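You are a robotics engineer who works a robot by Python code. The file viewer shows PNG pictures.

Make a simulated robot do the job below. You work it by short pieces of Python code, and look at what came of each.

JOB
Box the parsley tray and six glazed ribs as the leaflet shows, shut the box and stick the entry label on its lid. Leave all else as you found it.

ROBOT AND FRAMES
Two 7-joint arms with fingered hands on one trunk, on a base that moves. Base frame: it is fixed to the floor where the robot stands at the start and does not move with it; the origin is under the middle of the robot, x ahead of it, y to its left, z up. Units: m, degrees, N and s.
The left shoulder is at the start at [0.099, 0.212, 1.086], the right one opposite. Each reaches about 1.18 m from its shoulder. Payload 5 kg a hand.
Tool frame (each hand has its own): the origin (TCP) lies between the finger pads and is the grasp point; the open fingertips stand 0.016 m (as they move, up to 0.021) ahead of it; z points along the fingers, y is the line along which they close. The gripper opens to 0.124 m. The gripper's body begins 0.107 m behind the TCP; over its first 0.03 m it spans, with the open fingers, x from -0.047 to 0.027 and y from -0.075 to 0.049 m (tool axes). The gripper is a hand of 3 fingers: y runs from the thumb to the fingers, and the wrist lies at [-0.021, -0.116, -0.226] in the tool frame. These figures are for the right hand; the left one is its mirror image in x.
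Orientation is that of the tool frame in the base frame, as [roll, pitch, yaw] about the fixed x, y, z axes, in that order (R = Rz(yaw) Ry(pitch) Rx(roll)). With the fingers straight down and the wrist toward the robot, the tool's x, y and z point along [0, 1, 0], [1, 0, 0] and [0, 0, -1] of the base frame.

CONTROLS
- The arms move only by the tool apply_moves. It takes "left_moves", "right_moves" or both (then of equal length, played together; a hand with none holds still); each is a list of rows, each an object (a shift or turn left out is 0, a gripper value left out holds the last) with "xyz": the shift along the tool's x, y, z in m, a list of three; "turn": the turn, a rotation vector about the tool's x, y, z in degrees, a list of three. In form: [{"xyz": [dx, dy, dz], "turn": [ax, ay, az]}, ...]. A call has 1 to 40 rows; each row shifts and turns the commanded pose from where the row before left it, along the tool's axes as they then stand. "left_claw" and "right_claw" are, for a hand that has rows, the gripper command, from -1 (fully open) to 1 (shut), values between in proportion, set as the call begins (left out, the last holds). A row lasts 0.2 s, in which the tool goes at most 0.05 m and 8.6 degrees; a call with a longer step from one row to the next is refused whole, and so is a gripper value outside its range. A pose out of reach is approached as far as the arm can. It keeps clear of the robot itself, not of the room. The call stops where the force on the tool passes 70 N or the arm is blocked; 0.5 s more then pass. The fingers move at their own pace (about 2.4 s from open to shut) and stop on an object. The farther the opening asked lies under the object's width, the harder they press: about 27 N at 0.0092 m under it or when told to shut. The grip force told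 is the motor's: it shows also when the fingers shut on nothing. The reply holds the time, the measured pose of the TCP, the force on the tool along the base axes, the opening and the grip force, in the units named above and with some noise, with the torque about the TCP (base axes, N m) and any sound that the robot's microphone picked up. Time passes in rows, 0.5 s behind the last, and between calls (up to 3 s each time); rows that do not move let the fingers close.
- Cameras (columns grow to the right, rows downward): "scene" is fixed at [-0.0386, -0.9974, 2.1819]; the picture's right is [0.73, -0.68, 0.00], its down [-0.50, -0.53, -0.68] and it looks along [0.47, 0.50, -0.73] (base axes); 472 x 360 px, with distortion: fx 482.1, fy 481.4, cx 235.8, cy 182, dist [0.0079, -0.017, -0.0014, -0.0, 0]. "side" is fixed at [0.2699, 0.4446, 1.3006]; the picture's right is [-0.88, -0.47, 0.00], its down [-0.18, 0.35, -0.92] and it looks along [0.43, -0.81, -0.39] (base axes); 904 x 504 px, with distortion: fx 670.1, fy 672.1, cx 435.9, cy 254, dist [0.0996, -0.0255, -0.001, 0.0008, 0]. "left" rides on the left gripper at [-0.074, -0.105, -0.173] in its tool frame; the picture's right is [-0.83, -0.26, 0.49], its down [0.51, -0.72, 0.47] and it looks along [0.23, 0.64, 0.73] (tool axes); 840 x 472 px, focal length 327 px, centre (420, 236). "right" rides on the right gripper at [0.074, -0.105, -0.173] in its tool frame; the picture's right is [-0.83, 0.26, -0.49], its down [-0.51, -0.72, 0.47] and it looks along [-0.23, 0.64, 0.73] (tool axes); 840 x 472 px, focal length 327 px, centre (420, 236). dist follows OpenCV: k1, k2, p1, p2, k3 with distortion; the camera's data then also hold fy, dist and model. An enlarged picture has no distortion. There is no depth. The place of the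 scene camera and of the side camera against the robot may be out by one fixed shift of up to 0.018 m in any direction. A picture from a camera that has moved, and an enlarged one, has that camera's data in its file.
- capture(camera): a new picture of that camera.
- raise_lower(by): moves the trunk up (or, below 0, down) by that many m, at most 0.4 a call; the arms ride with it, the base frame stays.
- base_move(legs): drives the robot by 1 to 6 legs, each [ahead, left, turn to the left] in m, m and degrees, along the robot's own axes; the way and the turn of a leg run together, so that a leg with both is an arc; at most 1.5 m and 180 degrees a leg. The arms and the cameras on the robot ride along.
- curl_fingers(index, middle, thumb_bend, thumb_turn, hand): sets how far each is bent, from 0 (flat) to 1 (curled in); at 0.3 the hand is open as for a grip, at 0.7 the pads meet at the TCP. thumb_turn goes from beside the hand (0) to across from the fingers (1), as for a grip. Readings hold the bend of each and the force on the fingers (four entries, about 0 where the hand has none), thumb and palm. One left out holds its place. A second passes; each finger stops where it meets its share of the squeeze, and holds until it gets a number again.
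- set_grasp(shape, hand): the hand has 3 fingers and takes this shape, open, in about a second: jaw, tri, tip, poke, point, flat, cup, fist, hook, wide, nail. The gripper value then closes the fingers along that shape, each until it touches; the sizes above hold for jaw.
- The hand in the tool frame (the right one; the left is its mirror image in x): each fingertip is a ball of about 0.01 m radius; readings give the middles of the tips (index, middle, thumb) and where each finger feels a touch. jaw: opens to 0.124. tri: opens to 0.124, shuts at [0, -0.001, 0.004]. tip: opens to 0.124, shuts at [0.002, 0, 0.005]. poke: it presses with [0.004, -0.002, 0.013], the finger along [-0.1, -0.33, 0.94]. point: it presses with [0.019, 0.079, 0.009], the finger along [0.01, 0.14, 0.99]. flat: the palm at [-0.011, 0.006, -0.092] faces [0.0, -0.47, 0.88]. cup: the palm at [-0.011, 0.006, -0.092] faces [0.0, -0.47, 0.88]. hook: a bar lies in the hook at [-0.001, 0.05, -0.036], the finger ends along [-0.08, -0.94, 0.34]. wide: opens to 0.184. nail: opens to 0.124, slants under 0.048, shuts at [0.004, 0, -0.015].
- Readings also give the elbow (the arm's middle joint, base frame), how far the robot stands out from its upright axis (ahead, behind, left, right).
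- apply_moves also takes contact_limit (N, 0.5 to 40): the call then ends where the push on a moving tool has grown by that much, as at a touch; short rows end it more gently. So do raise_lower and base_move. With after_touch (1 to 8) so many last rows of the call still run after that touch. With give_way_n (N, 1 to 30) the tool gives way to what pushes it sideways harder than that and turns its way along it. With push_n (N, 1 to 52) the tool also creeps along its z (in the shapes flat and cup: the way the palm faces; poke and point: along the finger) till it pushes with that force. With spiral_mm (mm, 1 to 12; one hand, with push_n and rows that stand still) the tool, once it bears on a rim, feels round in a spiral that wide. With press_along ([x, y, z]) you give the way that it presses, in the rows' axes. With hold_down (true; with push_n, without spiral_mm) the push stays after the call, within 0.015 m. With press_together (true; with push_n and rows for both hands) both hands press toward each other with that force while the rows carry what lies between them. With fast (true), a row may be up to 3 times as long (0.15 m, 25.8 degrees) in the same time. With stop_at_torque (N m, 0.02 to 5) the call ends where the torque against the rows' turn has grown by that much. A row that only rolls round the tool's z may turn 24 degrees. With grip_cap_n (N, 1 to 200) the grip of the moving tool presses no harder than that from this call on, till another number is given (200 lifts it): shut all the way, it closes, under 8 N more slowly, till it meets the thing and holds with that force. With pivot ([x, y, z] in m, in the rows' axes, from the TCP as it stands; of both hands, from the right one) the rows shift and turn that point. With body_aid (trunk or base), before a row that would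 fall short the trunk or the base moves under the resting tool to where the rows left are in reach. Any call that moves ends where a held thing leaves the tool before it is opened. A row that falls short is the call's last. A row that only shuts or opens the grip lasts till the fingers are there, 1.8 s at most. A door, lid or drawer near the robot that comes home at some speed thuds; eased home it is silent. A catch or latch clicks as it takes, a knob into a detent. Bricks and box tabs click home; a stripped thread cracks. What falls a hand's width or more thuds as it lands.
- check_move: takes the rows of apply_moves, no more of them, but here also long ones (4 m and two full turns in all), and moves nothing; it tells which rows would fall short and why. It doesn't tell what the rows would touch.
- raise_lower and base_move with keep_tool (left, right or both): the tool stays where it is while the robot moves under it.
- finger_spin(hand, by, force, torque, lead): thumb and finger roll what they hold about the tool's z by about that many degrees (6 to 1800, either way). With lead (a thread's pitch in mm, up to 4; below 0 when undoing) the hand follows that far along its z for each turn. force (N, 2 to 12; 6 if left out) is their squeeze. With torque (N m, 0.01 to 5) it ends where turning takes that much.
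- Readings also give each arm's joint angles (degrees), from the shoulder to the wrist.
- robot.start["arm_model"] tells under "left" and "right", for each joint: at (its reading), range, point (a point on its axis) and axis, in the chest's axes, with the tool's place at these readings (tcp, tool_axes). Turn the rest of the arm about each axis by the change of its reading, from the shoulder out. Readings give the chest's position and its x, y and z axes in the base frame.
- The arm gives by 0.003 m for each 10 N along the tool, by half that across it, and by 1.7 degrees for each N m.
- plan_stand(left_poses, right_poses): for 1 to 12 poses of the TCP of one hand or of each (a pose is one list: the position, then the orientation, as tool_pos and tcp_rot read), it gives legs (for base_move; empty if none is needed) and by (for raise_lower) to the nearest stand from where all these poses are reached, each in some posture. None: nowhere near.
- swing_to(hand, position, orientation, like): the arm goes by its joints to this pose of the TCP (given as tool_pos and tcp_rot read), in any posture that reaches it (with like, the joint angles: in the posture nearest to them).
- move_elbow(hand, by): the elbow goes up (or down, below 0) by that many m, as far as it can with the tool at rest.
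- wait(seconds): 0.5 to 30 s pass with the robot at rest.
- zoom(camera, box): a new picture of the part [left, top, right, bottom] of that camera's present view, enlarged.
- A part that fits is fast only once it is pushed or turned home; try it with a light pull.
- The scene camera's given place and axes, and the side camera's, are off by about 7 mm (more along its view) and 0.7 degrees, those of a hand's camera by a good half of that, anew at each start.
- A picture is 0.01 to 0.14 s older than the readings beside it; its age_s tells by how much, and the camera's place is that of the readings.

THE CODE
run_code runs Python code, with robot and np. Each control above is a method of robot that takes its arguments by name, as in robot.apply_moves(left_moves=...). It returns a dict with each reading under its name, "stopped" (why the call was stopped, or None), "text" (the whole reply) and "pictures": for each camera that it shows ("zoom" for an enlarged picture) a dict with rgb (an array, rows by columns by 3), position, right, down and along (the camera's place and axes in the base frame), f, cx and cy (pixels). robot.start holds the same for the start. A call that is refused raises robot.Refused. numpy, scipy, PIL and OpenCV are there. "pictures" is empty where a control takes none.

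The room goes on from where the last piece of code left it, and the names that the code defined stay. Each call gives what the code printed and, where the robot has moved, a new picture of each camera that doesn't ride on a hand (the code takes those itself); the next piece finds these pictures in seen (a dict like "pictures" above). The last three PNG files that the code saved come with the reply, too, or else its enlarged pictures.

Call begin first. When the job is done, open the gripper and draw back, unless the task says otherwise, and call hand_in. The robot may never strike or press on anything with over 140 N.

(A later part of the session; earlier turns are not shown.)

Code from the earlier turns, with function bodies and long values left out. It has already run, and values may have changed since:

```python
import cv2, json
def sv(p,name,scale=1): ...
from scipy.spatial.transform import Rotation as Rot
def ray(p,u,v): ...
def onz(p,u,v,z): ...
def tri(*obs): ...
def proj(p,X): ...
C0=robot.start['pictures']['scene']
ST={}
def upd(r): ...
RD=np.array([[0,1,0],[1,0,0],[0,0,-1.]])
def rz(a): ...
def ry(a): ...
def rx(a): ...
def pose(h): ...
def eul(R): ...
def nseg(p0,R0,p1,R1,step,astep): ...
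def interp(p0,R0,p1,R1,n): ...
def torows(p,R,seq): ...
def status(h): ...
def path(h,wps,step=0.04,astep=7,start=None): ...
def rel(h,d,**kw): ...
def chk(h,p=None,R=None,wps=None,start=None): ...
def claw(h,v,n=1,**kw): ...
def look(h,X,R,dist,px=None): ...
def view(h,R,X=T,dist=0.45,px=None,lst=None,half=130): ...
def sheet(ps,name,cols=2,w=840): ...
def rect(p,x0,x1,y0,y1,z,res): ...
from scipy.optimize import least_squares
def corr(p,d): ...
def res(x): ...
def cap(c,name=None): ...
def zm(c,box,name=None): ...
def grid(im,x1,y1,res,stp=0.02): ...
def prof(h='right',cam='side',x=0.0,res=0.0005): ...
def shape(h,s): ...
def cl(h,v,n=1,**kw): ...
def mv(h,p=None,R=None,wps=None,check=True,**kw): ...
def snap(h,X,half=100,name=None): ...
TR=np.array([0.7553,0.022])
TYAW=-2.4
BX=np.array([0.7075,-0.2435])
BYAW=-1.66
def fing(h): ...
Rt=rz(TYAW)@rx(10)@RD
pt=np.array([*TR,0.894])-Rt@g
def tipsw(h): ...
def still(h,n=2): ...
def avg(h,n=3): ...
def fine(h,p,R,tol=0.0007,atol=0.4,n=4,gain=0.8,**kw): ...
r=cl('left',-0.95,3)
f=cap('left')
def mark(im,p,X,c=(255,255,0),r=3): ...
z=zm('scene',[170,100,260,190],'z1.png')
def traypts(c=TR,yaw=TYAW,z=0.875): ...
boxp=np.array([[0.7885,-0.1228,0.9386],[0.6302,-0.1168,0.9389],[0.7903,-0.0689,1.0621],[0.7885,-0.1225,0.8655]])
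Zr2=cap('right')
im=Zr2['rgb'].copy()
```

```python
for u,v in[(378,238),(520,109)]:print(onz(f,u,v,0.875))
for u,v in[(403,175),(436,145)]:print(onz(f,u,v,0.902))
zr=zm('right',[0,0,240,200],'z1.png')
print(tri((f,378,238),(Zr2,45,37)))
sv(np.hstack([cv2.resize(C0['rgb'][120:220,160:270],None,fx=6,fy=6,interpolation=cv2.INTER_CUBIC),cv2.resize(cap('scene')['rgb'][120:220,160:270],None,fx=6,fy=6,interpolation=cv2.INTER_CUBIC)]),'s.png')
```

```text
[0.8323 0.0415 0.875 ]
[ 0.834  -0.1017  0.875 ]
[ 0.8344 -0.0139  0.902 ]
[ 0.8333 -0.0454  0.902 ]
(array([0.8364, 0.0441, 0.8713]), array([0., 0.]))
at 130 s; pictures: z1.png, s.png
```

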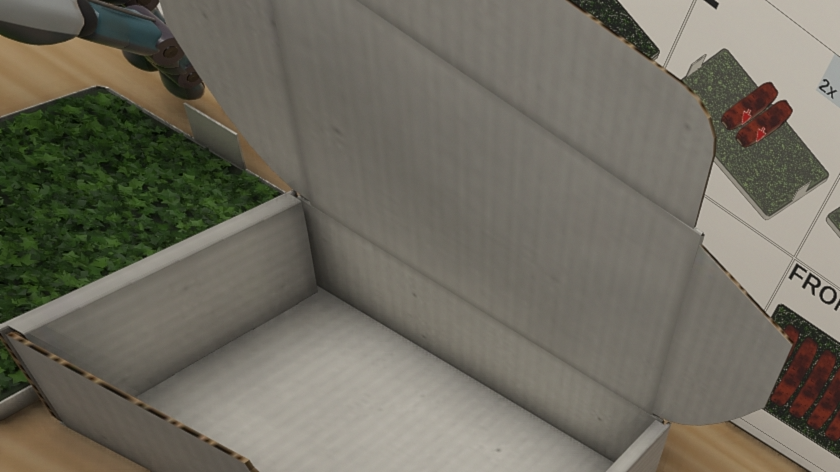

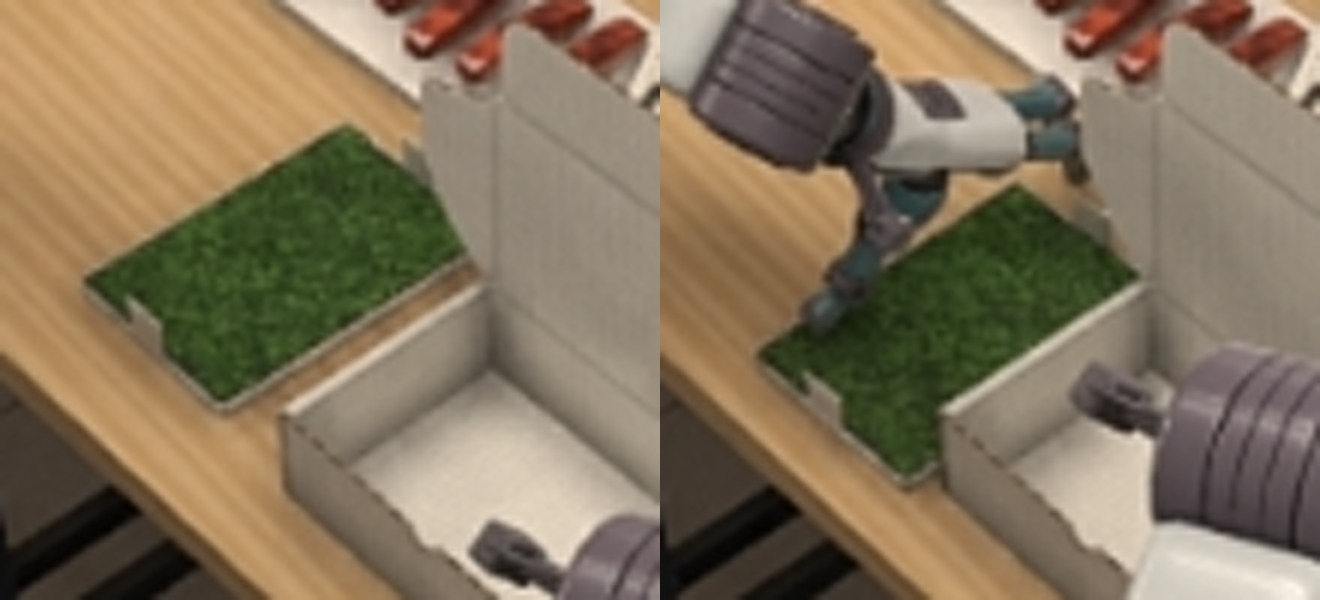

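```python
cl('left',-0.78,2)
rel('left',[0,0,0.08],step=0.02)
mv('left',[0.70,0.09,1.04],rz(-20)@RD,hold=2)
f1=cap('left','l.png')
sv(grid(rect(f1,0.57,0.87,-0.14,0.08,0.875,0.0003)[0],0.87,0.08,0.0003),'s.png')
```

```text
left pos [0.7534, 0.0229, 0.958] rot [-180.0, -9.8, 87.6] F [-0.5, -1.0, -0.4] T [0.0, -0.01, 0.01] w 0.1644 g 0.0 ff [0.0, 0.0, 0.0, 0.0, 0.1, 0.0] stop: None
left pos [0.7007, 0.0908, 1.0414] rot [-179.9, -0.6, 70.3] F [0.1, 0.4, -1.1] T [-0.01, 0.03, 0.04] w 0.1644 g 0.0 ff [0.0, 0.0, 0.0, 0.0, 0.1, 0.0] stop: None
at 137 s; pictures: scene, side, l.png, s.png
```

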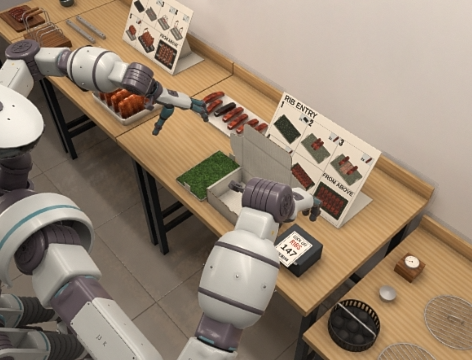

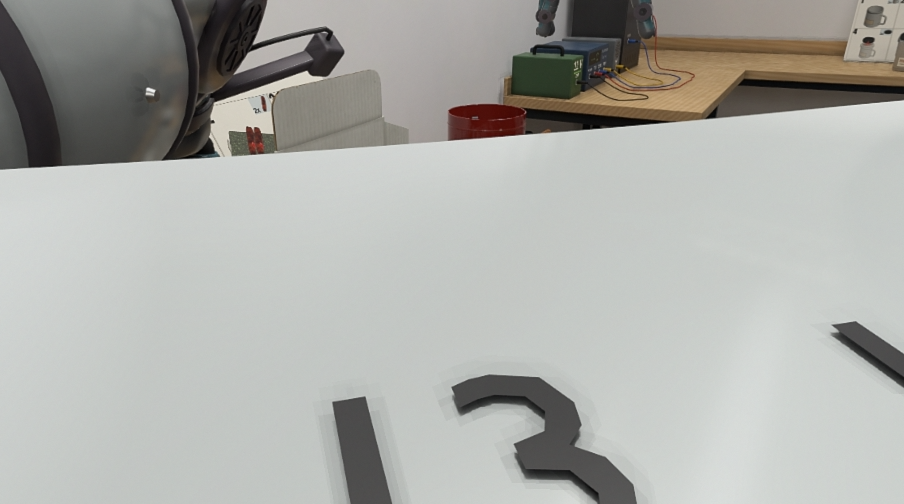

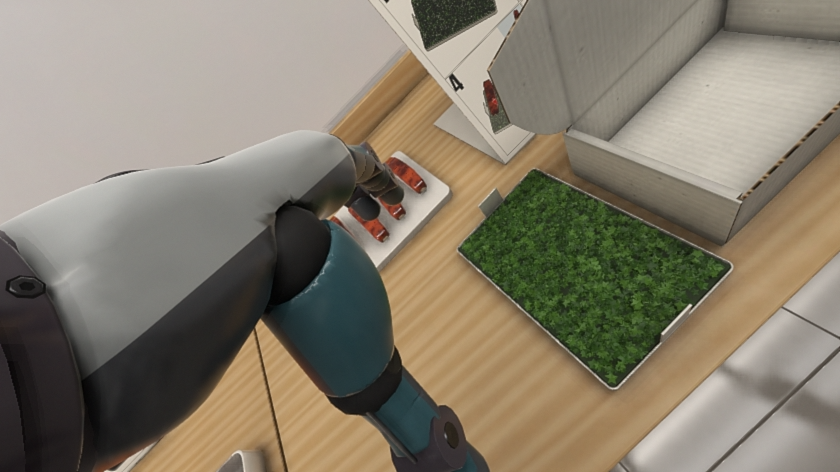

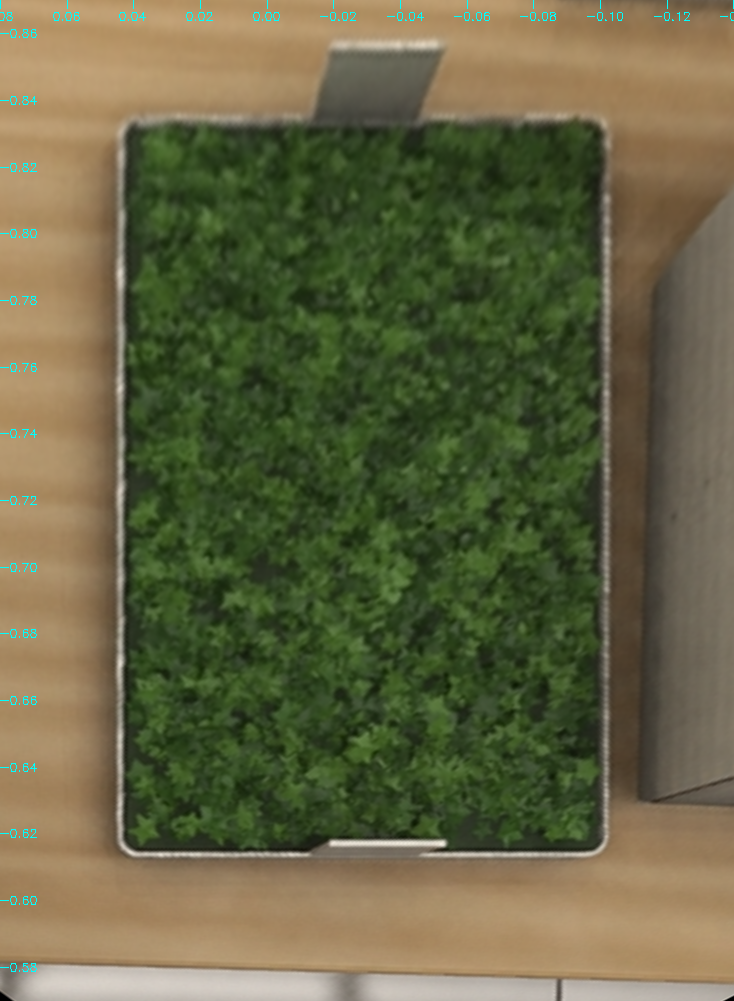

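```python
TR=np.array([0.724,-0.029]);TYAW=0.0
Rt=rz(TYAW)@rx(5)@RD
g=np.array([0.003,0,-0.016])
pt=np.array([*TR,0.893])-Rt@g
mv('left',wps=[(pt+[0,0.05,0.07],Rt),(pt+[0,0.02,0.04],Rt)])
mv('left',pt+[0,0,0.03],Rt,step=0.01,contact_limit=4)
fine('left',pt+[0,0,0.03],Rt)
f=cap('left');im=f['rgb'].copy();mark(im,f,traypts(TR,TYAW),(255,0,0));mark(im,f,boxp,(0,0,255));sv(im,'l.png')
```

```text
left pos [0.7234, -0.016, 0.9158] rot [-180.0, -4.9, 89.5] F [-1.0, -0.7, 0.6] T [-0.02, -0.02, -0.01] w 0.1644 g 0.0 ff [0.1, 0.0, 0.0, 0.1, 0.1, 0.0] stop: None
left pos [0.7254, -0.03, 0.9071] rot [179.9, -5.0, 90.6] F [-0.6, -0.6, 0.4] T [0.0, -0.01, 0.0] w 0.1644 g 0.1 ff [0.0, 0.0, 0.0, 0.0, 0.1, 0.0] stop: None
fine err mm [-0.7    -0.2059 -0.6994] deg 0.14 F [0.2, -0.6, 0.2]
at 144 s; pictures: scene, side, l.png
```

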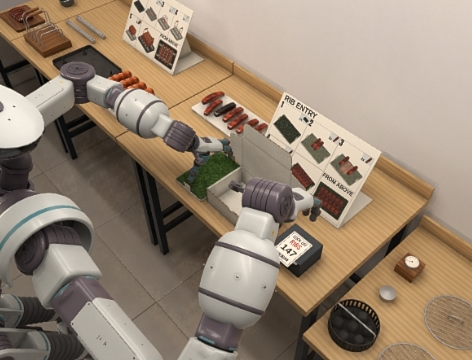

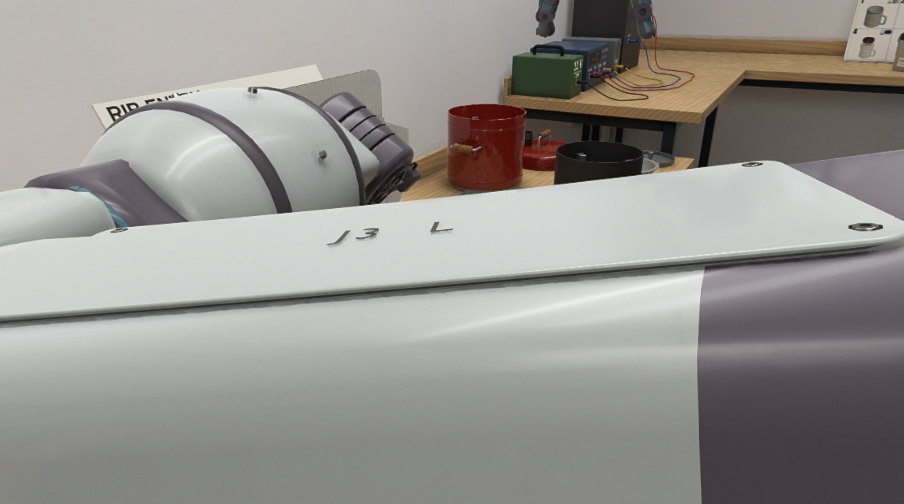

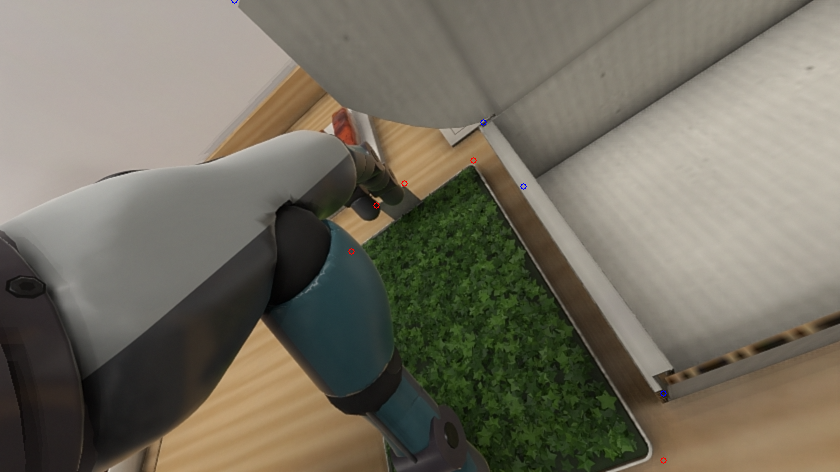

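```python
mv('left',pt+[0,0,0.002],Rt,step=0.005,contact_limit=4)
fine('left',pt+[0,0,0.001],Rt)
print(tipsw('left'))
for v in(-0.86,-0.92):
    r=cl('left',v,3);fing('left');print(ST['left_mean force'],ST['left_grip_force'])
z=zm('left',[330,120,500,240],'z1.png')
```

```text
left pos [0.7251, -0.0308, 0.8795] rot [-179.9, -4.9, 89.9] F [-0.4, -0.2, -0.3] T [0.0, -0.04, -0.03] w 0.1644 g 0.1 ff [0.1, 0.0, 0.1, 0.0, 0.0, 0.1] stop: None
fine err mm [ 0.4    -0.0059 -0.4994] deg 0.10 F [0.5, -0.9, -0.4]
[[ 0.8156 -0.0391  0.8864]
 [ 0.8164 -0.0151  0.8877]
 [ 0.6315 -0.0313  0.8856]]
wide 0.1708 [[-0.0084, 0.0957, -0.0122], [0.0162, 0.0963, -0.012], [-0.0008, -0.097, -0.0146]] [0.19, 0.19, 0.0, 1.0] [0.0, 0.1, 0.0, 0.0, 0.2, 0.0]
[0.13, -0.16, 0.06] 0.0
wide 0.177 [[-0.0097, 0.0983, -0.0158], [0.0145, 0.0966, -0.0139], [0.0003, -0.0963, -0.0167]] [0.17, 0.19, 0.0, 1.0] [0.2, 4.9, 0.1, 0.0, 5.1, 0.1]
[-0.06, -0.04, -0.57] 0.0
at 152 s; pictures: scene, side, z1.png
```

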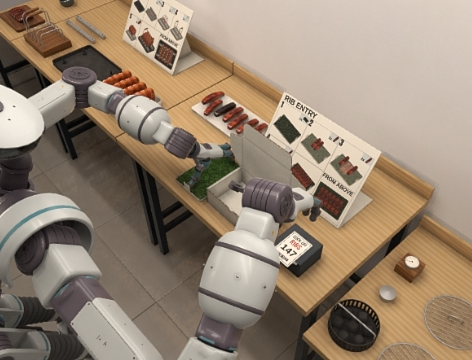

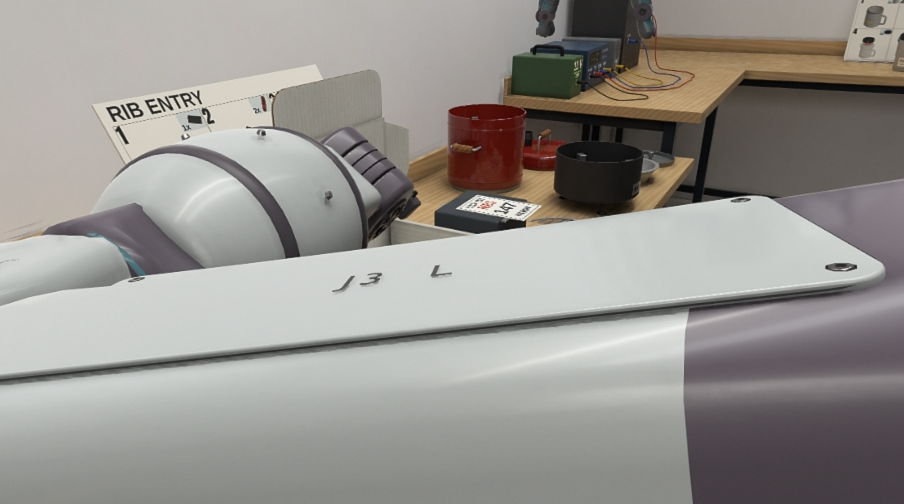

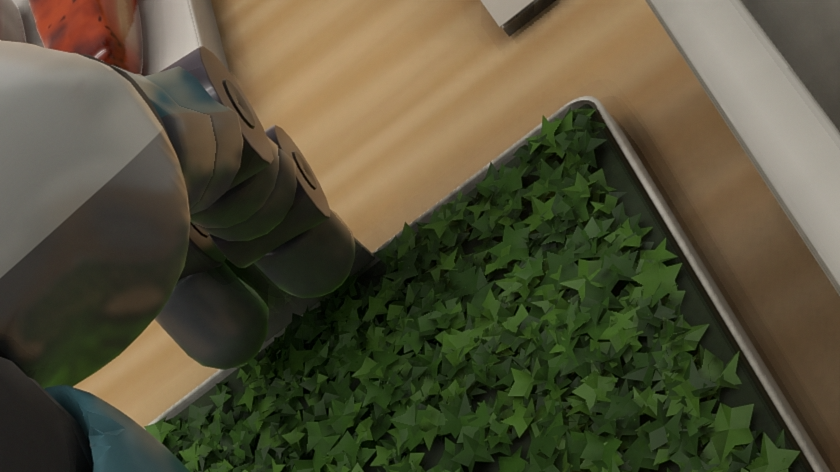

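```python
print([l for l in r['text'].split('\n') if 'left' in l and ('touch' in l or 'feel' in l)])
r=cl('left',-0.97,3);fing('left');print(ST['left_mean force'],ST['left_grip_force'])
print([l for l in r['text'].split('\n') if 'left' in l and ('touch' in l or 'feel' in l)], r.keys())
```

```text
['left_touch: [-, [0.0154, 0.1079, -0.0213], [-0.0053, -0.111, -0.0178]]']
wide 0.1796 [[-0.0087, 0.0992, -0.0179], [0.0146, 0.0974, -0.0151], [0.0008, -0.0983, -0.0155]] [0.16, 0.19, 0.02, 1.0] [2.8, 22.8, 0.0, 0.0, 27.1, 0.0]
[0.24, -0.11, -0.77] 0.1
['left_touch: [[-0.0086, 0.1084, -0.0179], [0.015, 0.1078, -0.0219], [-0.0041, -0.1106, -0.0175]]'] dict_keys(['stopped', 'text', 'time', 'left_tool_pos', 'left_tcp_rot', 'left_force', 'left_mean force', 'left_torque', 'left_gripper_width', 'left_grip_force', 'left_shape', 'left_bend', 'left_finger forces', 'left_fingertips', 'left_touch', 'left_joint angles', 'left_elbow', 'right_tool_pos', 'right_tcp_rot', 'right_force', 'right_mean force', 'right_torque', 'right_gripper_width', 'right_grip_force', 'right_shape', 'right_bend', 'right_finger forces', 'right_fingertips', 'right_joint angles', 'right_elbow', "left joints allow a turn about the tool's z of", 'trunk travel left (down, up)', 'robot x, y, heading', 'stands out', 'chest position', 'chest axes', 'pictures'])
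at 155 s; pictures: scene, side
```

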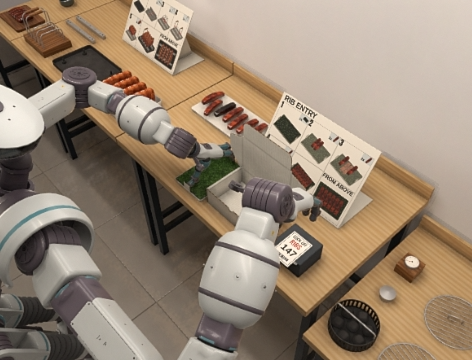

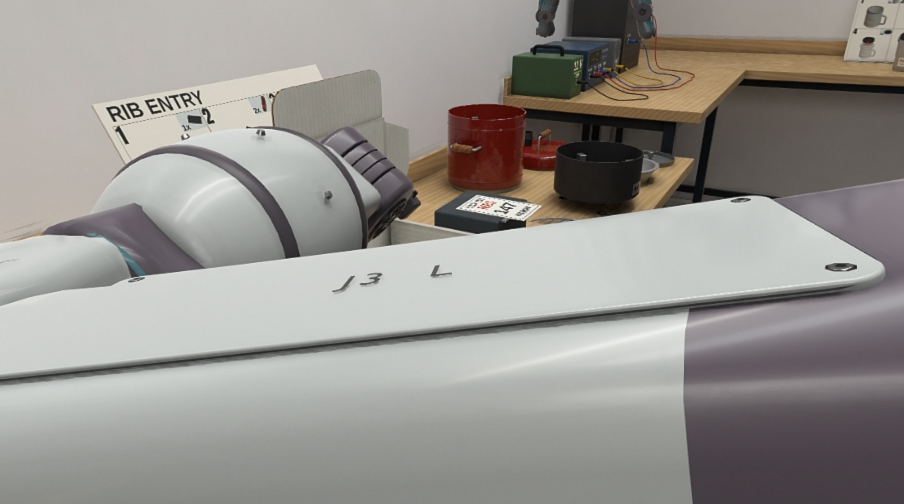

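```python
p_g,R_g=pose('left')
rel('left',[0,0,0.012],step=0.004,hold=3);print(ST['left_mean force'],ST['left_touch'])
rel('left',[-0.01,0.10,0.003],step=0.02,hold=2)
rel('left',[0,0,0.09],step=0.02,hold=3);print(ST['left_mean force'],ST['left_touch'])
f=cap('left');p,R=pose('left')
TP=(traypts(TR,TYAW)-p_g)@R_g   # tray points in tool frame
im=f['rgb'].copy();mark(im,f,p+TP@R.T,(255,0,0));sv(im,'l.png')
zr=snap('right',p,70);im=zr['rgb'].copy();mark(im,zr,p+TP@R.T,(255,0,0));sv(im,'r.png')
```

```text
left pos [0.7263, -0.0317, 0.8896] rot [180.0, -4.9, 89.9] F [-0.4, -0.2, -0.8] T [-0.01, 0.01, 0.01] w 0.1782 g 0.0 ff [6.4, 37.5, 0.0, 0.0, 46.0, 0.0] stop: None
[0.12, 0.29, -0.88] [[-0.0083, 0.1081, -0.0185], [0.0144, 0.1093, -0.023], [-0.0048, -0.1103, -0.0184]]
left pos [0.714, 0.0681, 0.8934] rot [180.0, -4.9, 89.9] F [0.1, 0.0, -1.8] T [0.0, 0.0, 0.03] w 0.1783 g 0.0 ff [7.7, 37.6, 0.0, 0.0, 47.0, 0.1] stop: None
left pos [0.7126, 0.0674, 0.9844] rot [180.0, -4.9, 89.9] F [-0.5, -0.7, -0.9] T [0.01, 0.01, 0.03] w 0.1778 g 0.0 ff [9.7, 35.9, 0.1, 0.0, 47.4, 0.1] stop: None
[-0.04, 0.14, -0.57] [[-0.0089, 0.1099, -0.0184], [0.0154, 0.1087, -0.0226], [-0.0031, -0.1106, -0.0177]]
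Traceback (most recent call last):
  File "code32", line 9, in <module>
    zr=snap('right',p,70);im=zr['rgb'].copy();mark(im,zr,p+TP@R.T,(255,0,0));sv(im,'r.png')
  File "code18", line 13, in snap
    return zm(h,[max(0,u-a),max(0,v-half),min(f['rgb'].shape[1],u+a),min(f['rgb'].shape[0],v+half)],name)
  File "code16", line 8, in zm
    p=corr(robot.zoom(camera=c,box=[int(b) for b in box])['pictures']['zoom'],DC[c])
           ~~~~~~~~~~^^^^^^^^^^^^^^^^^^^^^^^^^^^^^^^^^^^^
Refused: -33 is not a number from 0 to 840
at 165 s; pictures: scene, side, l.png
```

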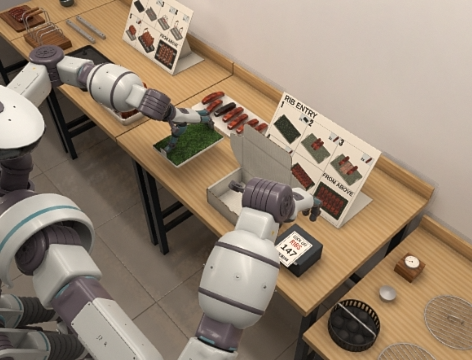

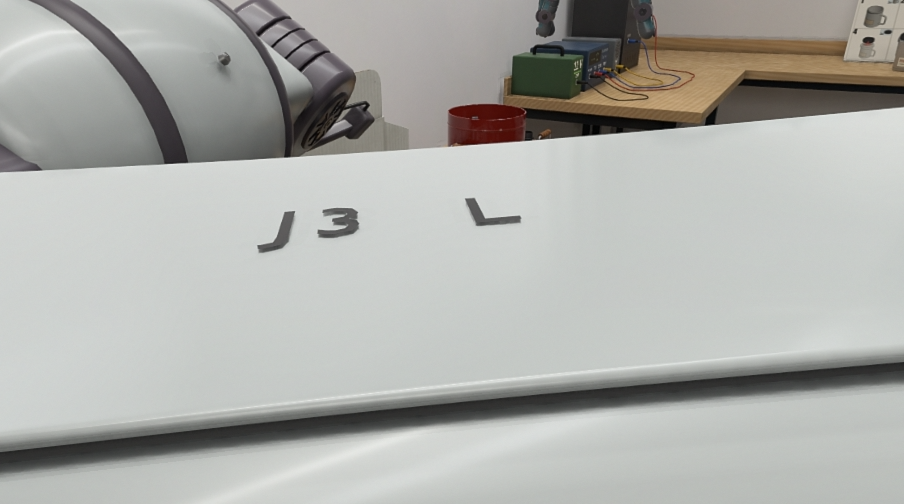

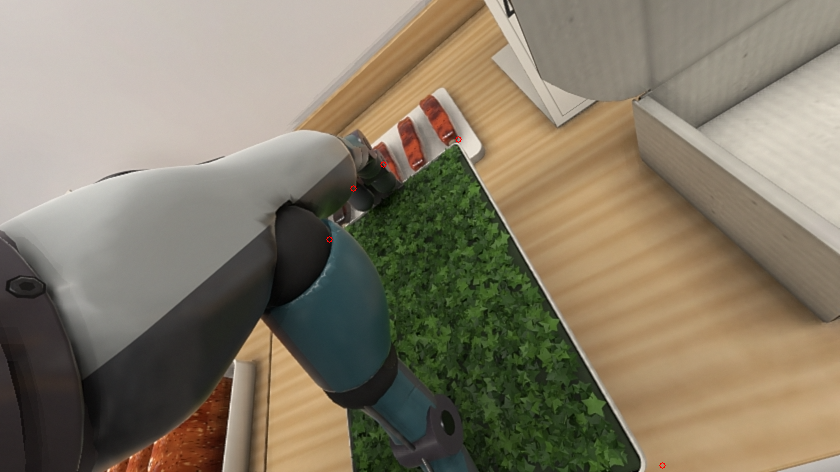

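```python
Rb=rz(BYAW-90)@R_g
ctool=TP[:4].mean(0)
def tcp_for(c,R):return np.array(c)-R@ctool
mv('left',wps=[([0.70,0.075,0.985],rz(-45)@R_g),(tcp_for([0.69,0.04,0.98],Rb),Rb),(tcp_for([0.69,-0.2435,0.98],Rb),Rb)],step=0.03,astep=6,hold=2)
p,R=pose('left')
f=cap('left');im=f['rgb'].copy();mark(im,f,p+TP@R.T,(255,0,0));sv(im,'l.png')
zr=snap('right',p,95);im=zr['rgb'].copy();mark(im,zr,p+TP@R.T,(255,0,0));sv(im,'r.png')
zs=snap('side',p,95);im=zs['rgb'].copy();mark(im,zs,p+TP@R.T,(255,0,0));sv(im,'z1.png')
```

```text
left pos [0.6918, -0.2422, 0.9805] rot [-179.9, -4.6, -1.4] F [0.1, 0.3, -0.3] T [0.0, 0.0, 0.0] w 0.1769 g 0.0 ff [8.5, 34.3, 0.1, 0.1, 44.7, 0.0] stop: None
at 175 s; pictures: scene, side, l.png, r.png, z1.png
```

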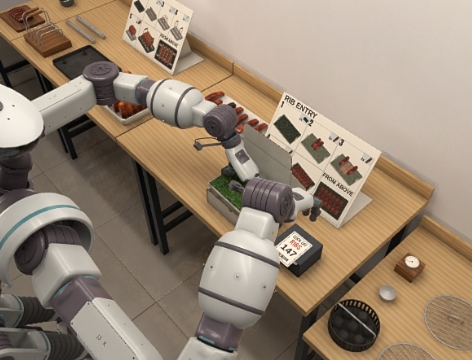

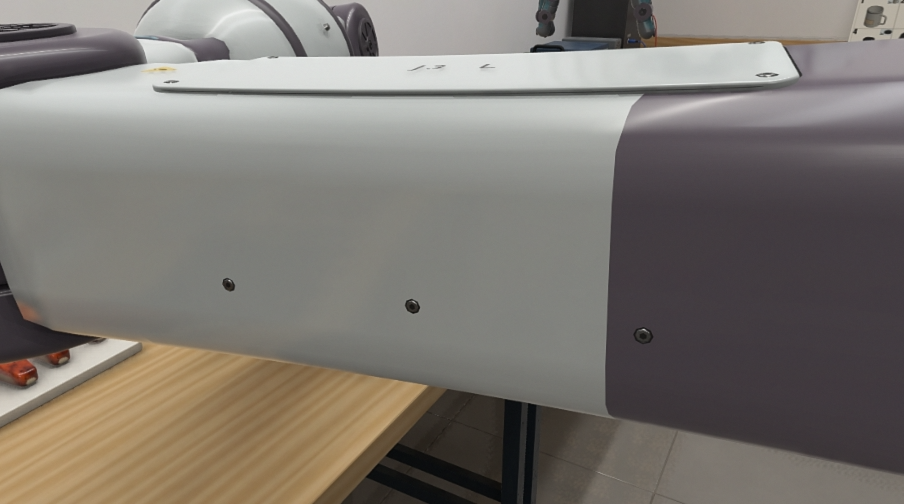

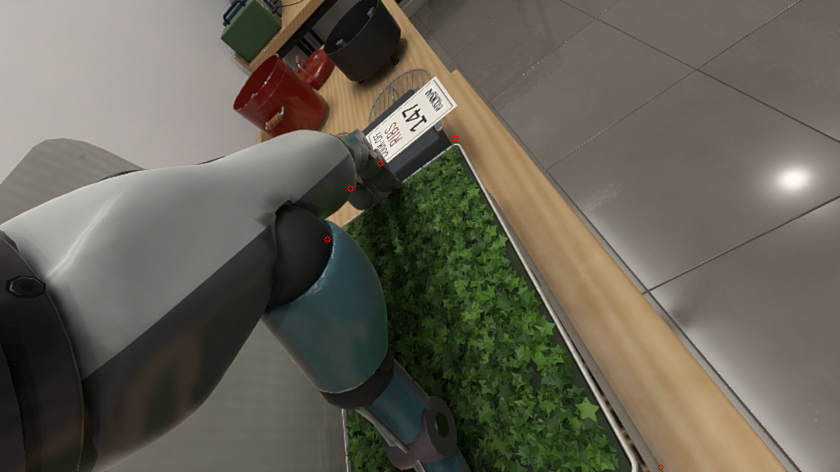

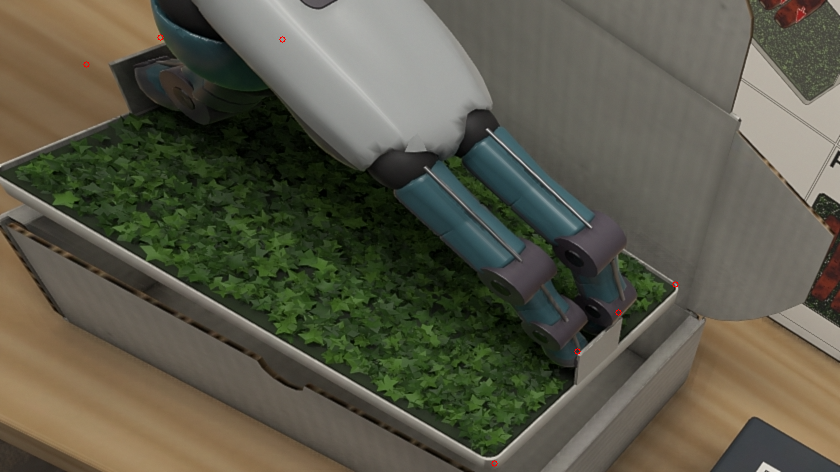

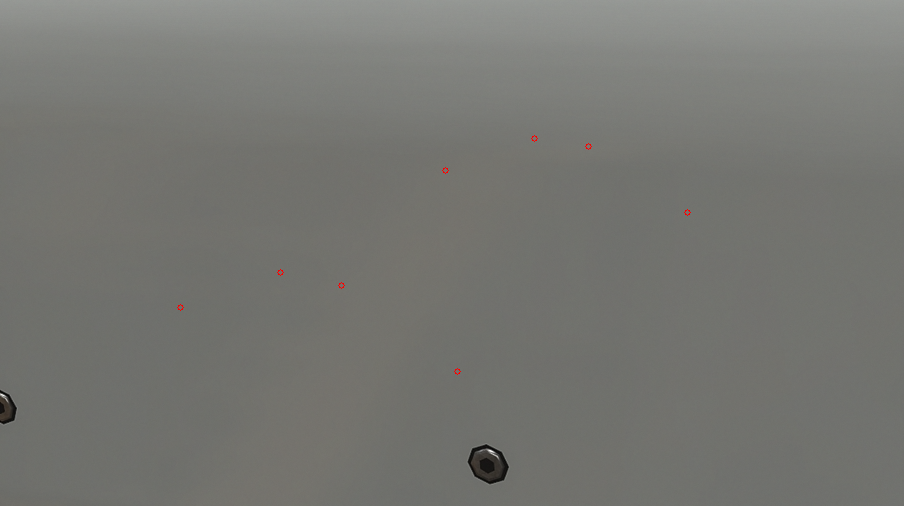

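```python
fr=cap('right');c=proj(fr,p+TP@R.T);print(c)
zr=zm('right',[0,max(0,c[:,1].min()-15),c[:,0].max()+25,c[:,1].max()+25],'r.png')
zl=zm('left',[330,120,680,472],'l.png')
```

```text
[[271.8557 165.1663]
 [198.8317 237.2372]
 [-16.1258 120.994 ]
 [113.4285  66.8189]
 [248.7323 176.7718]
 [232.2011 192.4939]
 [ 64.501   65.7796]
 [ 34.6038  76.9876]]
at 178 s; pictures: r.png, l.png
```

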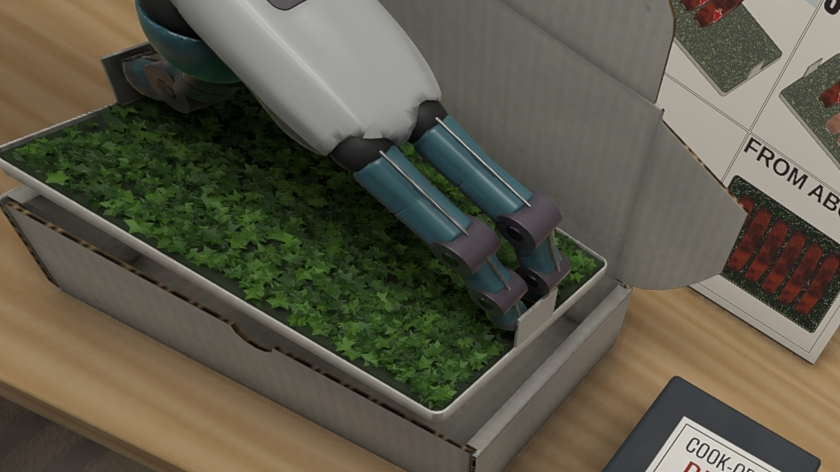

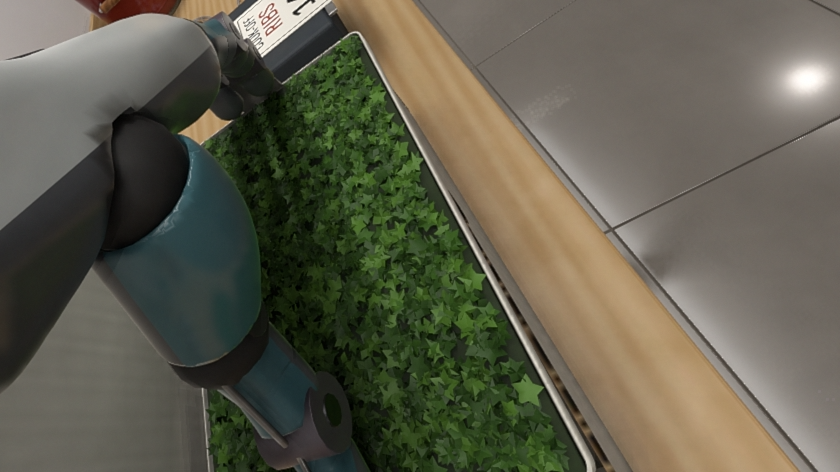

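```python
def fit_tray(c0,R0,lines,points):
    E={'a+':([0.1103,-0.06,0],[0.1103,0.06,0]),'a-':([-0.1103,-0.06,0],[-0.1103,0.06,0]),'b+':([-0.1,0.0723,0],[0.1,0.0723,0]),'b-':([-0.1,-0.0723,0],[0.1,-0.0723,0])}
    def rs(x):
        Rr=Rot.from_rotvec(x[3:]).as_matrix()@R0;c=c0+x[:3];o=[]
        for P_,e,pts_ in lines:
            a,b=proj(P_,c+np.array(E[e])@Rr.T);n=np.array([b[1]-a[1],a[0]-b[0]]);n/=np.linalg.norm(n)
            o+=[(np.array(q)-a)@n for q in pts_]
        for P_,X,uv in points:o+=list(proj(P_,c+Rr@np.array(X))[0]-uv)
        return np.array(o)
    s=least_squares(rs,np.zeros(6),x_scale=0.001);print('res',np.round(s.fun,1))
    return c0+s.x[:3],Rot.from_rotvec(s.x[3:]).as_matrix()@R0
p,R=pose('left')
c,Rr=fit_tray(p+R@ctool,rz(-91.5),[(zr,'b-',[(20,165),(200,273),(400,396)]),(zr,'a+',[(470,387),(585,284)]),(zr,'b+',[(575,241),(598,257)]),(zr,'a-',[(20,141),(100,110)]),
 (zl,'b-',[(372,58),(460,220),(578,440)]),(zl,'a+',[(330,46),(215,137)]),(zl,'b+',[(205,400),(209,460)])],
 [(zr,[-0.11,-0.016,0.027],(101,57)),(zr,[0.11,-0.016,0.027],(519,316)),(zr,[0.11,0.016,0.027],(556,288))])
print(c,eul(Rr),p+R@ctool,ST['left_touch'])
```

```text
res [ 3.6  1.6 -3.2  0.3  0.6  0.5 -0.2 -2.3 -1.1 -0.7 -1.9 -2.2 -0.6  3.   0.3  1.3 -0.4  1.5 -1.2  4.   0.5 -1.2]
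[ 0.6975 -0.2434  0.9758] [-1.083239671488976, -0.111243465299855, -93.66032461311637] [ 0.6934 -0.2418  0.9785] [[-0.0091, 0.1093, -0.0188], [0.0151, 0.1103, -0.0225], [0.0005, -0.1098, -0.0177]]
at 178 s; pictures: none, as the robot has not moved
```

```python
ctool=R.T@(c-p);Rtray_tool=R.T@Rr
Rb=rz(BYAW-90)@Rtray_tool.T
pb=tcp_for([BX[0]+0.0005,BX[1],0.953],Rb)
mv('left',pb,Rb,step=0.008,contact_limit=3)
fine('left',pb,Rb)
print(ST['left_touch'])
zl=zm('left',[330,120,680,472],'l.png')
zr=zm('right',[0,60,300,290],'r.png')
sv(np.hstack([grid(rect(q,0.61,0.81,-0.38,-0.10,0.953,0.0004)[0],0.81,-0.10,0.0004) for q in (zl,zr)]),'s.png')
```

```text
left pos [0.7029, -0.2434, 0.9568] rot [-179.8, -5.9, 0.4] F [-0.4, -0.4, -0.4] T [0.01, 0.0, -0.01] w 0.1768 g 0.1 ff [5.4, 36.0, 0.0, 0.0, 42.9, 0.0] stop: None
fine err mm [ 0.4616 -0.1322 -0.1413] deg 0.54 F [-0.2, 1.1, -1.2]
[[-0.01, 0.1089, -0.0183], [0.0147, 0.1103, -0.0216], [0.0014, -0.1096, -0.0167]]
at 185 s; pictures: scene, side, l.png, r.png, s.png
```

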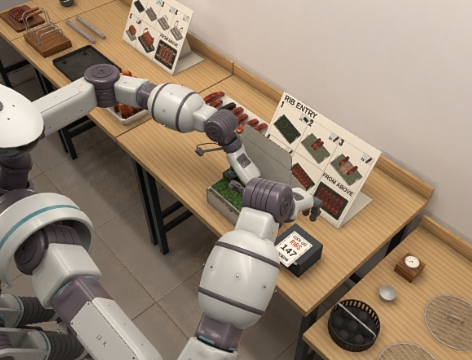

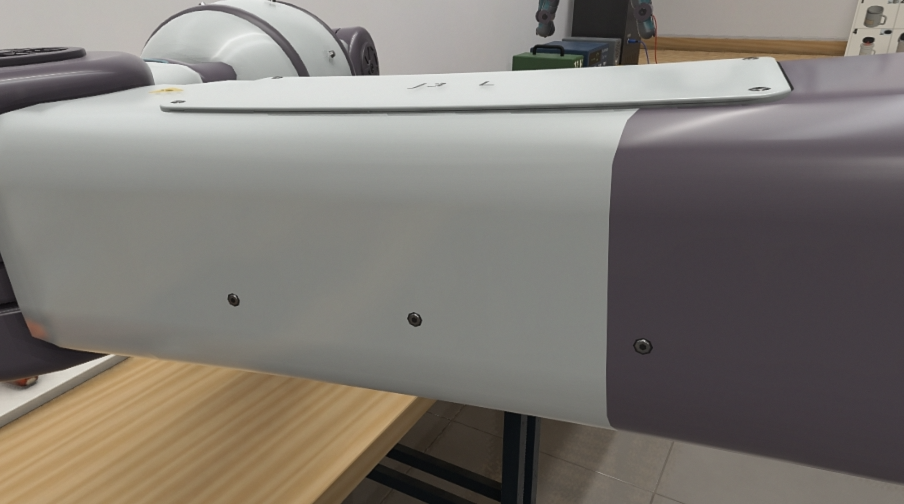

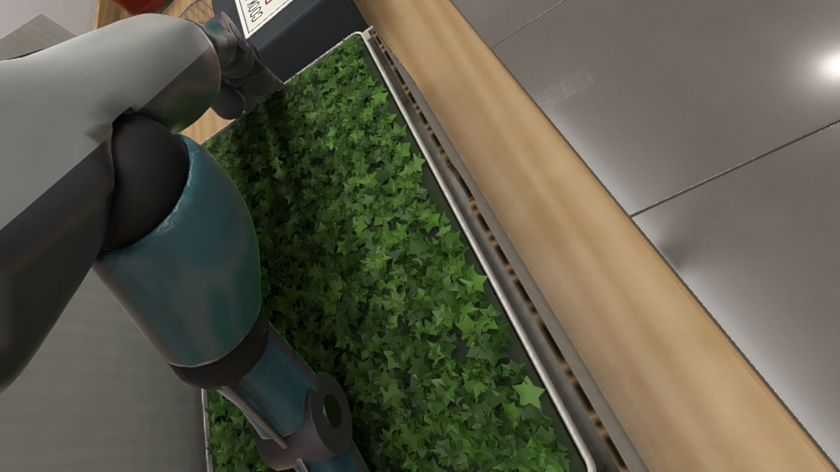

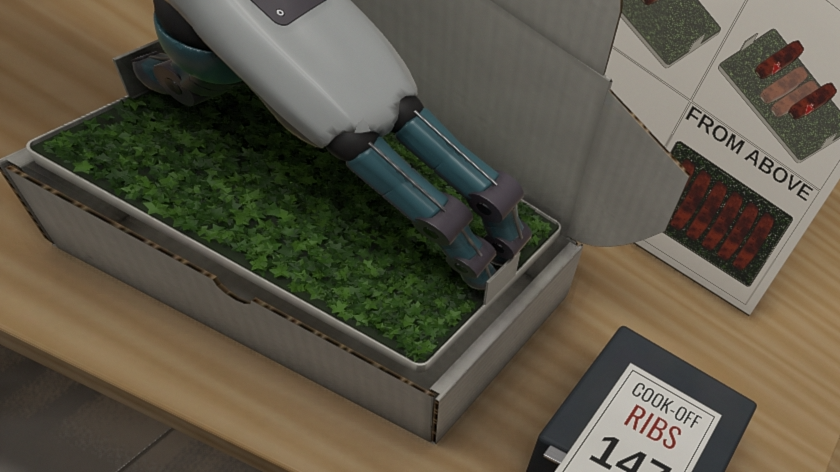

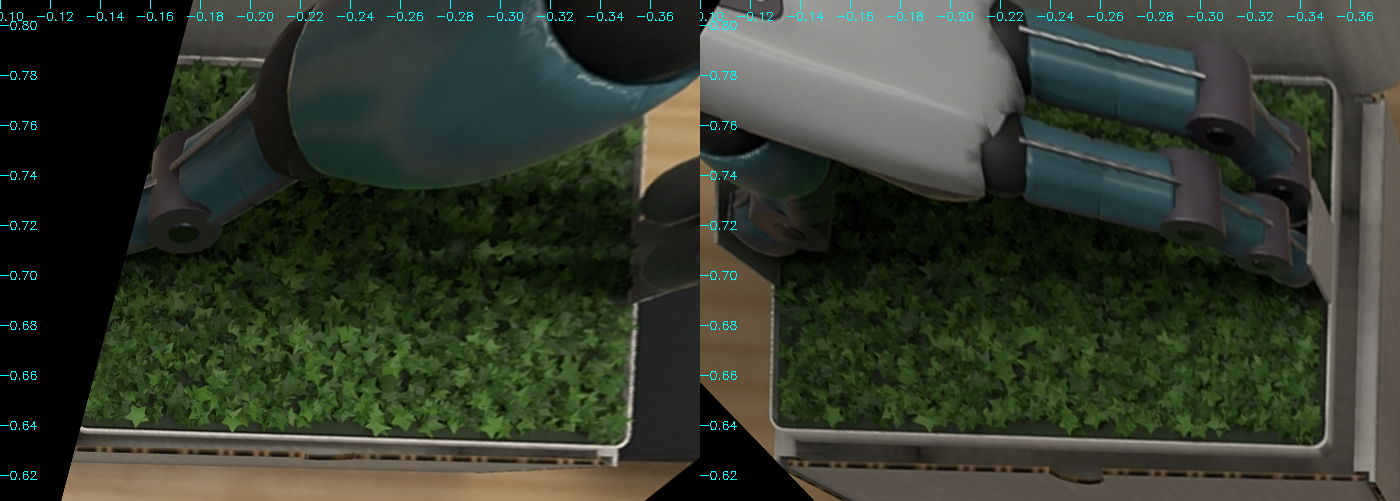

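```python
r=rel('left',[0,0,-0.03],step=0.004,contact_limit=2.5,hold=2);print(ST['left_mean force'])
fine('left',pb+[0,0,-0.03],Rb)
r=rel('left',[0,0,-0.035],step=0.004,contact_limit=2.5,hold=2);print(ST['left_mean force'])
fine('left',pb+[0,0,-0.065],Rb)
zl=zm('left',[330,120,680,472],'l.png')
zr=zm('right',[0,60,300,290],'r.png')
```

```text
left pos [0.7027, -0.2414, 0.9302] rot [-179.3, -5.8, 0.6] F [-0.2, 0.0, -1.6] T [-0.01, 0.03, 0.02] w 0.1764 g 0.0 ff [4.4, 36.9, 0.0, 0.1, 43.1, 0.0] stop: None
[-0.41, -0.19, -0.61]
fine err mm [-0.5384 -0.4322  0.8587] deg 0.38 F [-0.2, 0.2, -1.9]
left pos [0.7011, -0.2434, 0.8921] rot [-179.8, -5.4, 0.8] F [0.8, 0.3, -1.5] T [0.0, -0.02, 0.01] w 0.1773 g 0.1 ff [3.1, 37.6, 0.0, 0.1, 42.2, 0.1] stop: None
[0.09, 0.45, -1.04]
fine err mm [ 1.0616  0.0678 -0.9413] deg 0.38 F [0.6, 0.5, -0.5]
at 199 s; pictures: scene, side, l.png, r.png
```

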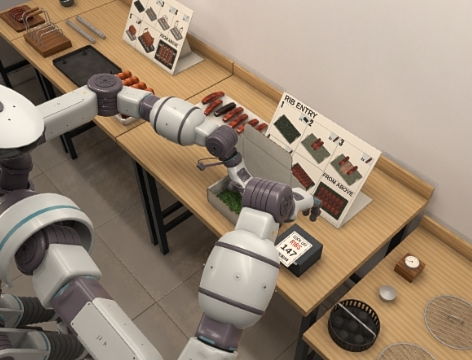

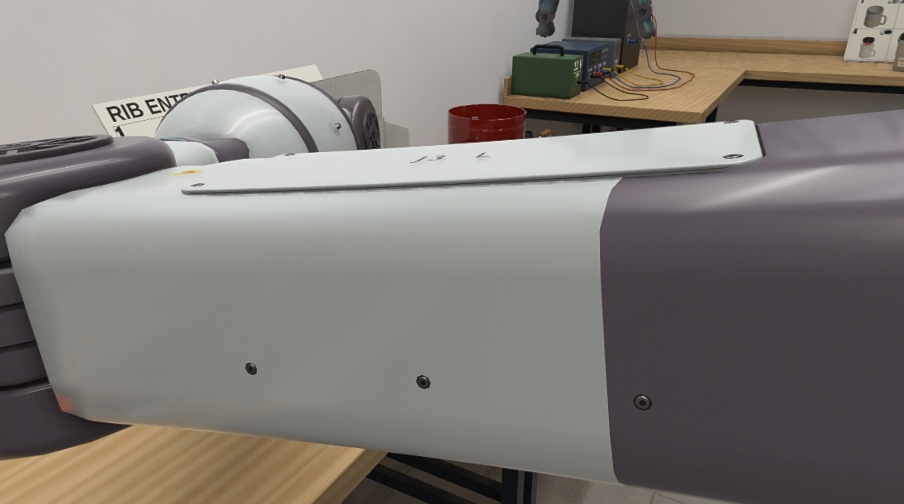

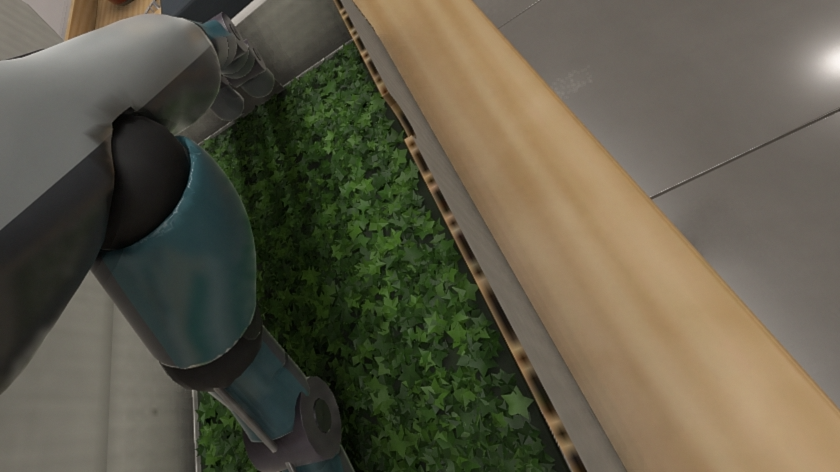

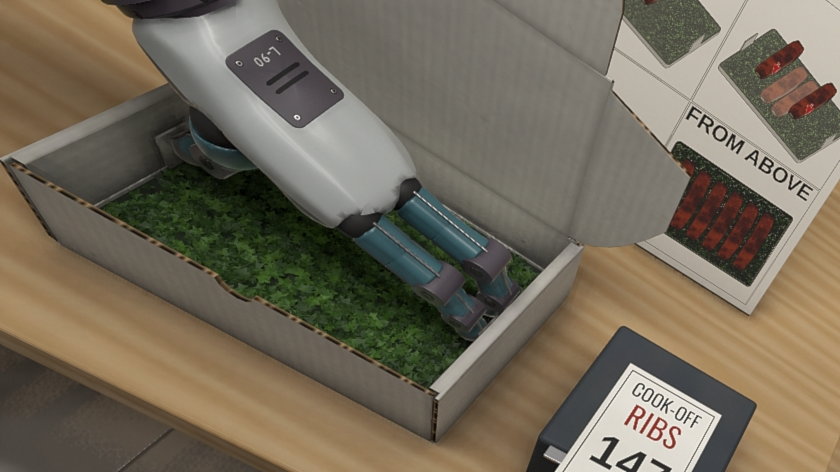

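```python
r=rel('left',[0,0,-0.014],step=0.002,contact_limit=2.5,hold=2);print(ST['left_mean force'] if 'left_mean force' in r else '')
p,R=pose('left');print(p+R@ctool)
```

```text
left pos [0.7029, -0.2418, 0.8805] rot [179.7, -5.8, 0.5] F [0.1, 0.4, -1.0] T [-0.05, 0.03, -0.02] w 0.177 g 0.0 ff [7.3, 33.8, 0.1, 0.0, 42.5, 0.1] stop: stopped in row 8 (left hand): the force on the tool changed by as much as was asked; the commanded pose now lies on the row's line, as far along as the tool got

[ 0.7088 -0.2429  0.876 ]
at 203 s; pictures: scene, side
```

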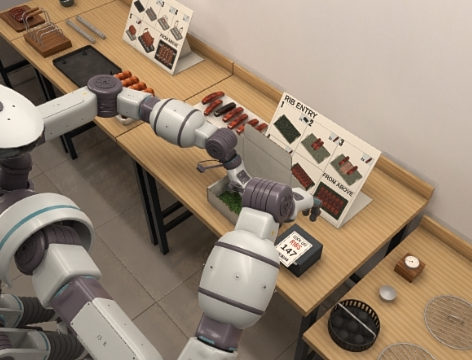

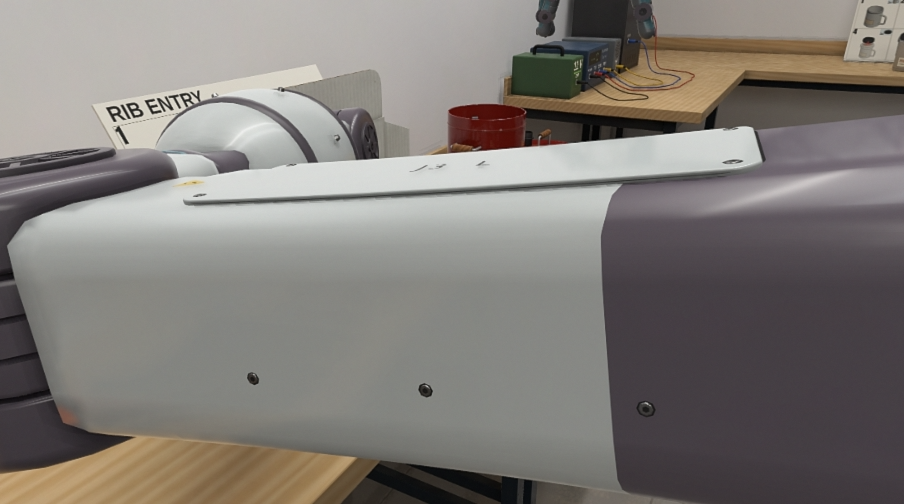

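```python
cl('left',-0.8,5);fing('left')
rel('left',[0,0,0.03],step=0.006,contact_limit=3)
rel('left',[-0.01,0,0.12],step=0.03)
shape('left','tip')
Rv=rz(-90)@RD@rx(20)
mv('left',[0.66,-0.13,1.14],Rv,hold=2)
f=snap('left',[0.705,-0.24,0.90],130,'l.png')
mv('left',[0.66,-0.27,1.14],Rv,hold=2)
f2=cap('left')
sv(np.vstack([grid(rect(q,0.61,0.81,-0.38,-0.10,0.878,0.0003)[0],0.81,-0.10,0.0003) for q in (f,f2)]),'s.png')
```

```text
wide 0.1663 [[-0.0087, 0.0917, -0.0102], [0.0163, 0.0925, -0.0089], [0.0004, -0.0946, -0.0112]] [0.21, 0.21, 0.0, 1.0] [0.0, 0.1, 0.0, 0.0, 0.0, 0.1]
left pos [0.7036, -0.2426, 0.9103] rot [179.9, -6.0, 0.4] F [0.3, -1.2, 0.0] T [-0.02, 0.0, -0.02] w 0.166 g 0.1 ff [0.0, 0.1, 0.0, 0.0, 0.1, 0.0] stop: None
left pos [0.6942, -0.2426, 1.0323] rot [179.9, -6.0, 0.4] F [-0.1, -0.5, -0.5] T [0.0, 0.02, -0.01] w 0.166 g 0.1 ff [0.1, 0.0, 0.0, 0.0, 0.0, 0.1] stop: None
left pos [0.6597, -0.127, 1.1399] rot [-160.2, 0.3, -0.3] F [-0.4, -0.6, 0.1] T [-0.02, -0.07, 0.01] w 0.1219 g 0.0 ff [0.0, 0.0, 0.1, 0.0, 0.0, 0.1] stop: None
left pos [0.6593, -0.2684, 1.1412] rot [-159.8, -0.1, 0.3] F [0.0, 0.0, 0.1] T [0.04, 0.01, -0.01] w 0.1219 g 0.2 ff [0.0, 0.0, 0.1, 0.0, 0.1, 0.1] stop: None
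at 217 s; pictures: scene, side, l.png, s.png
```

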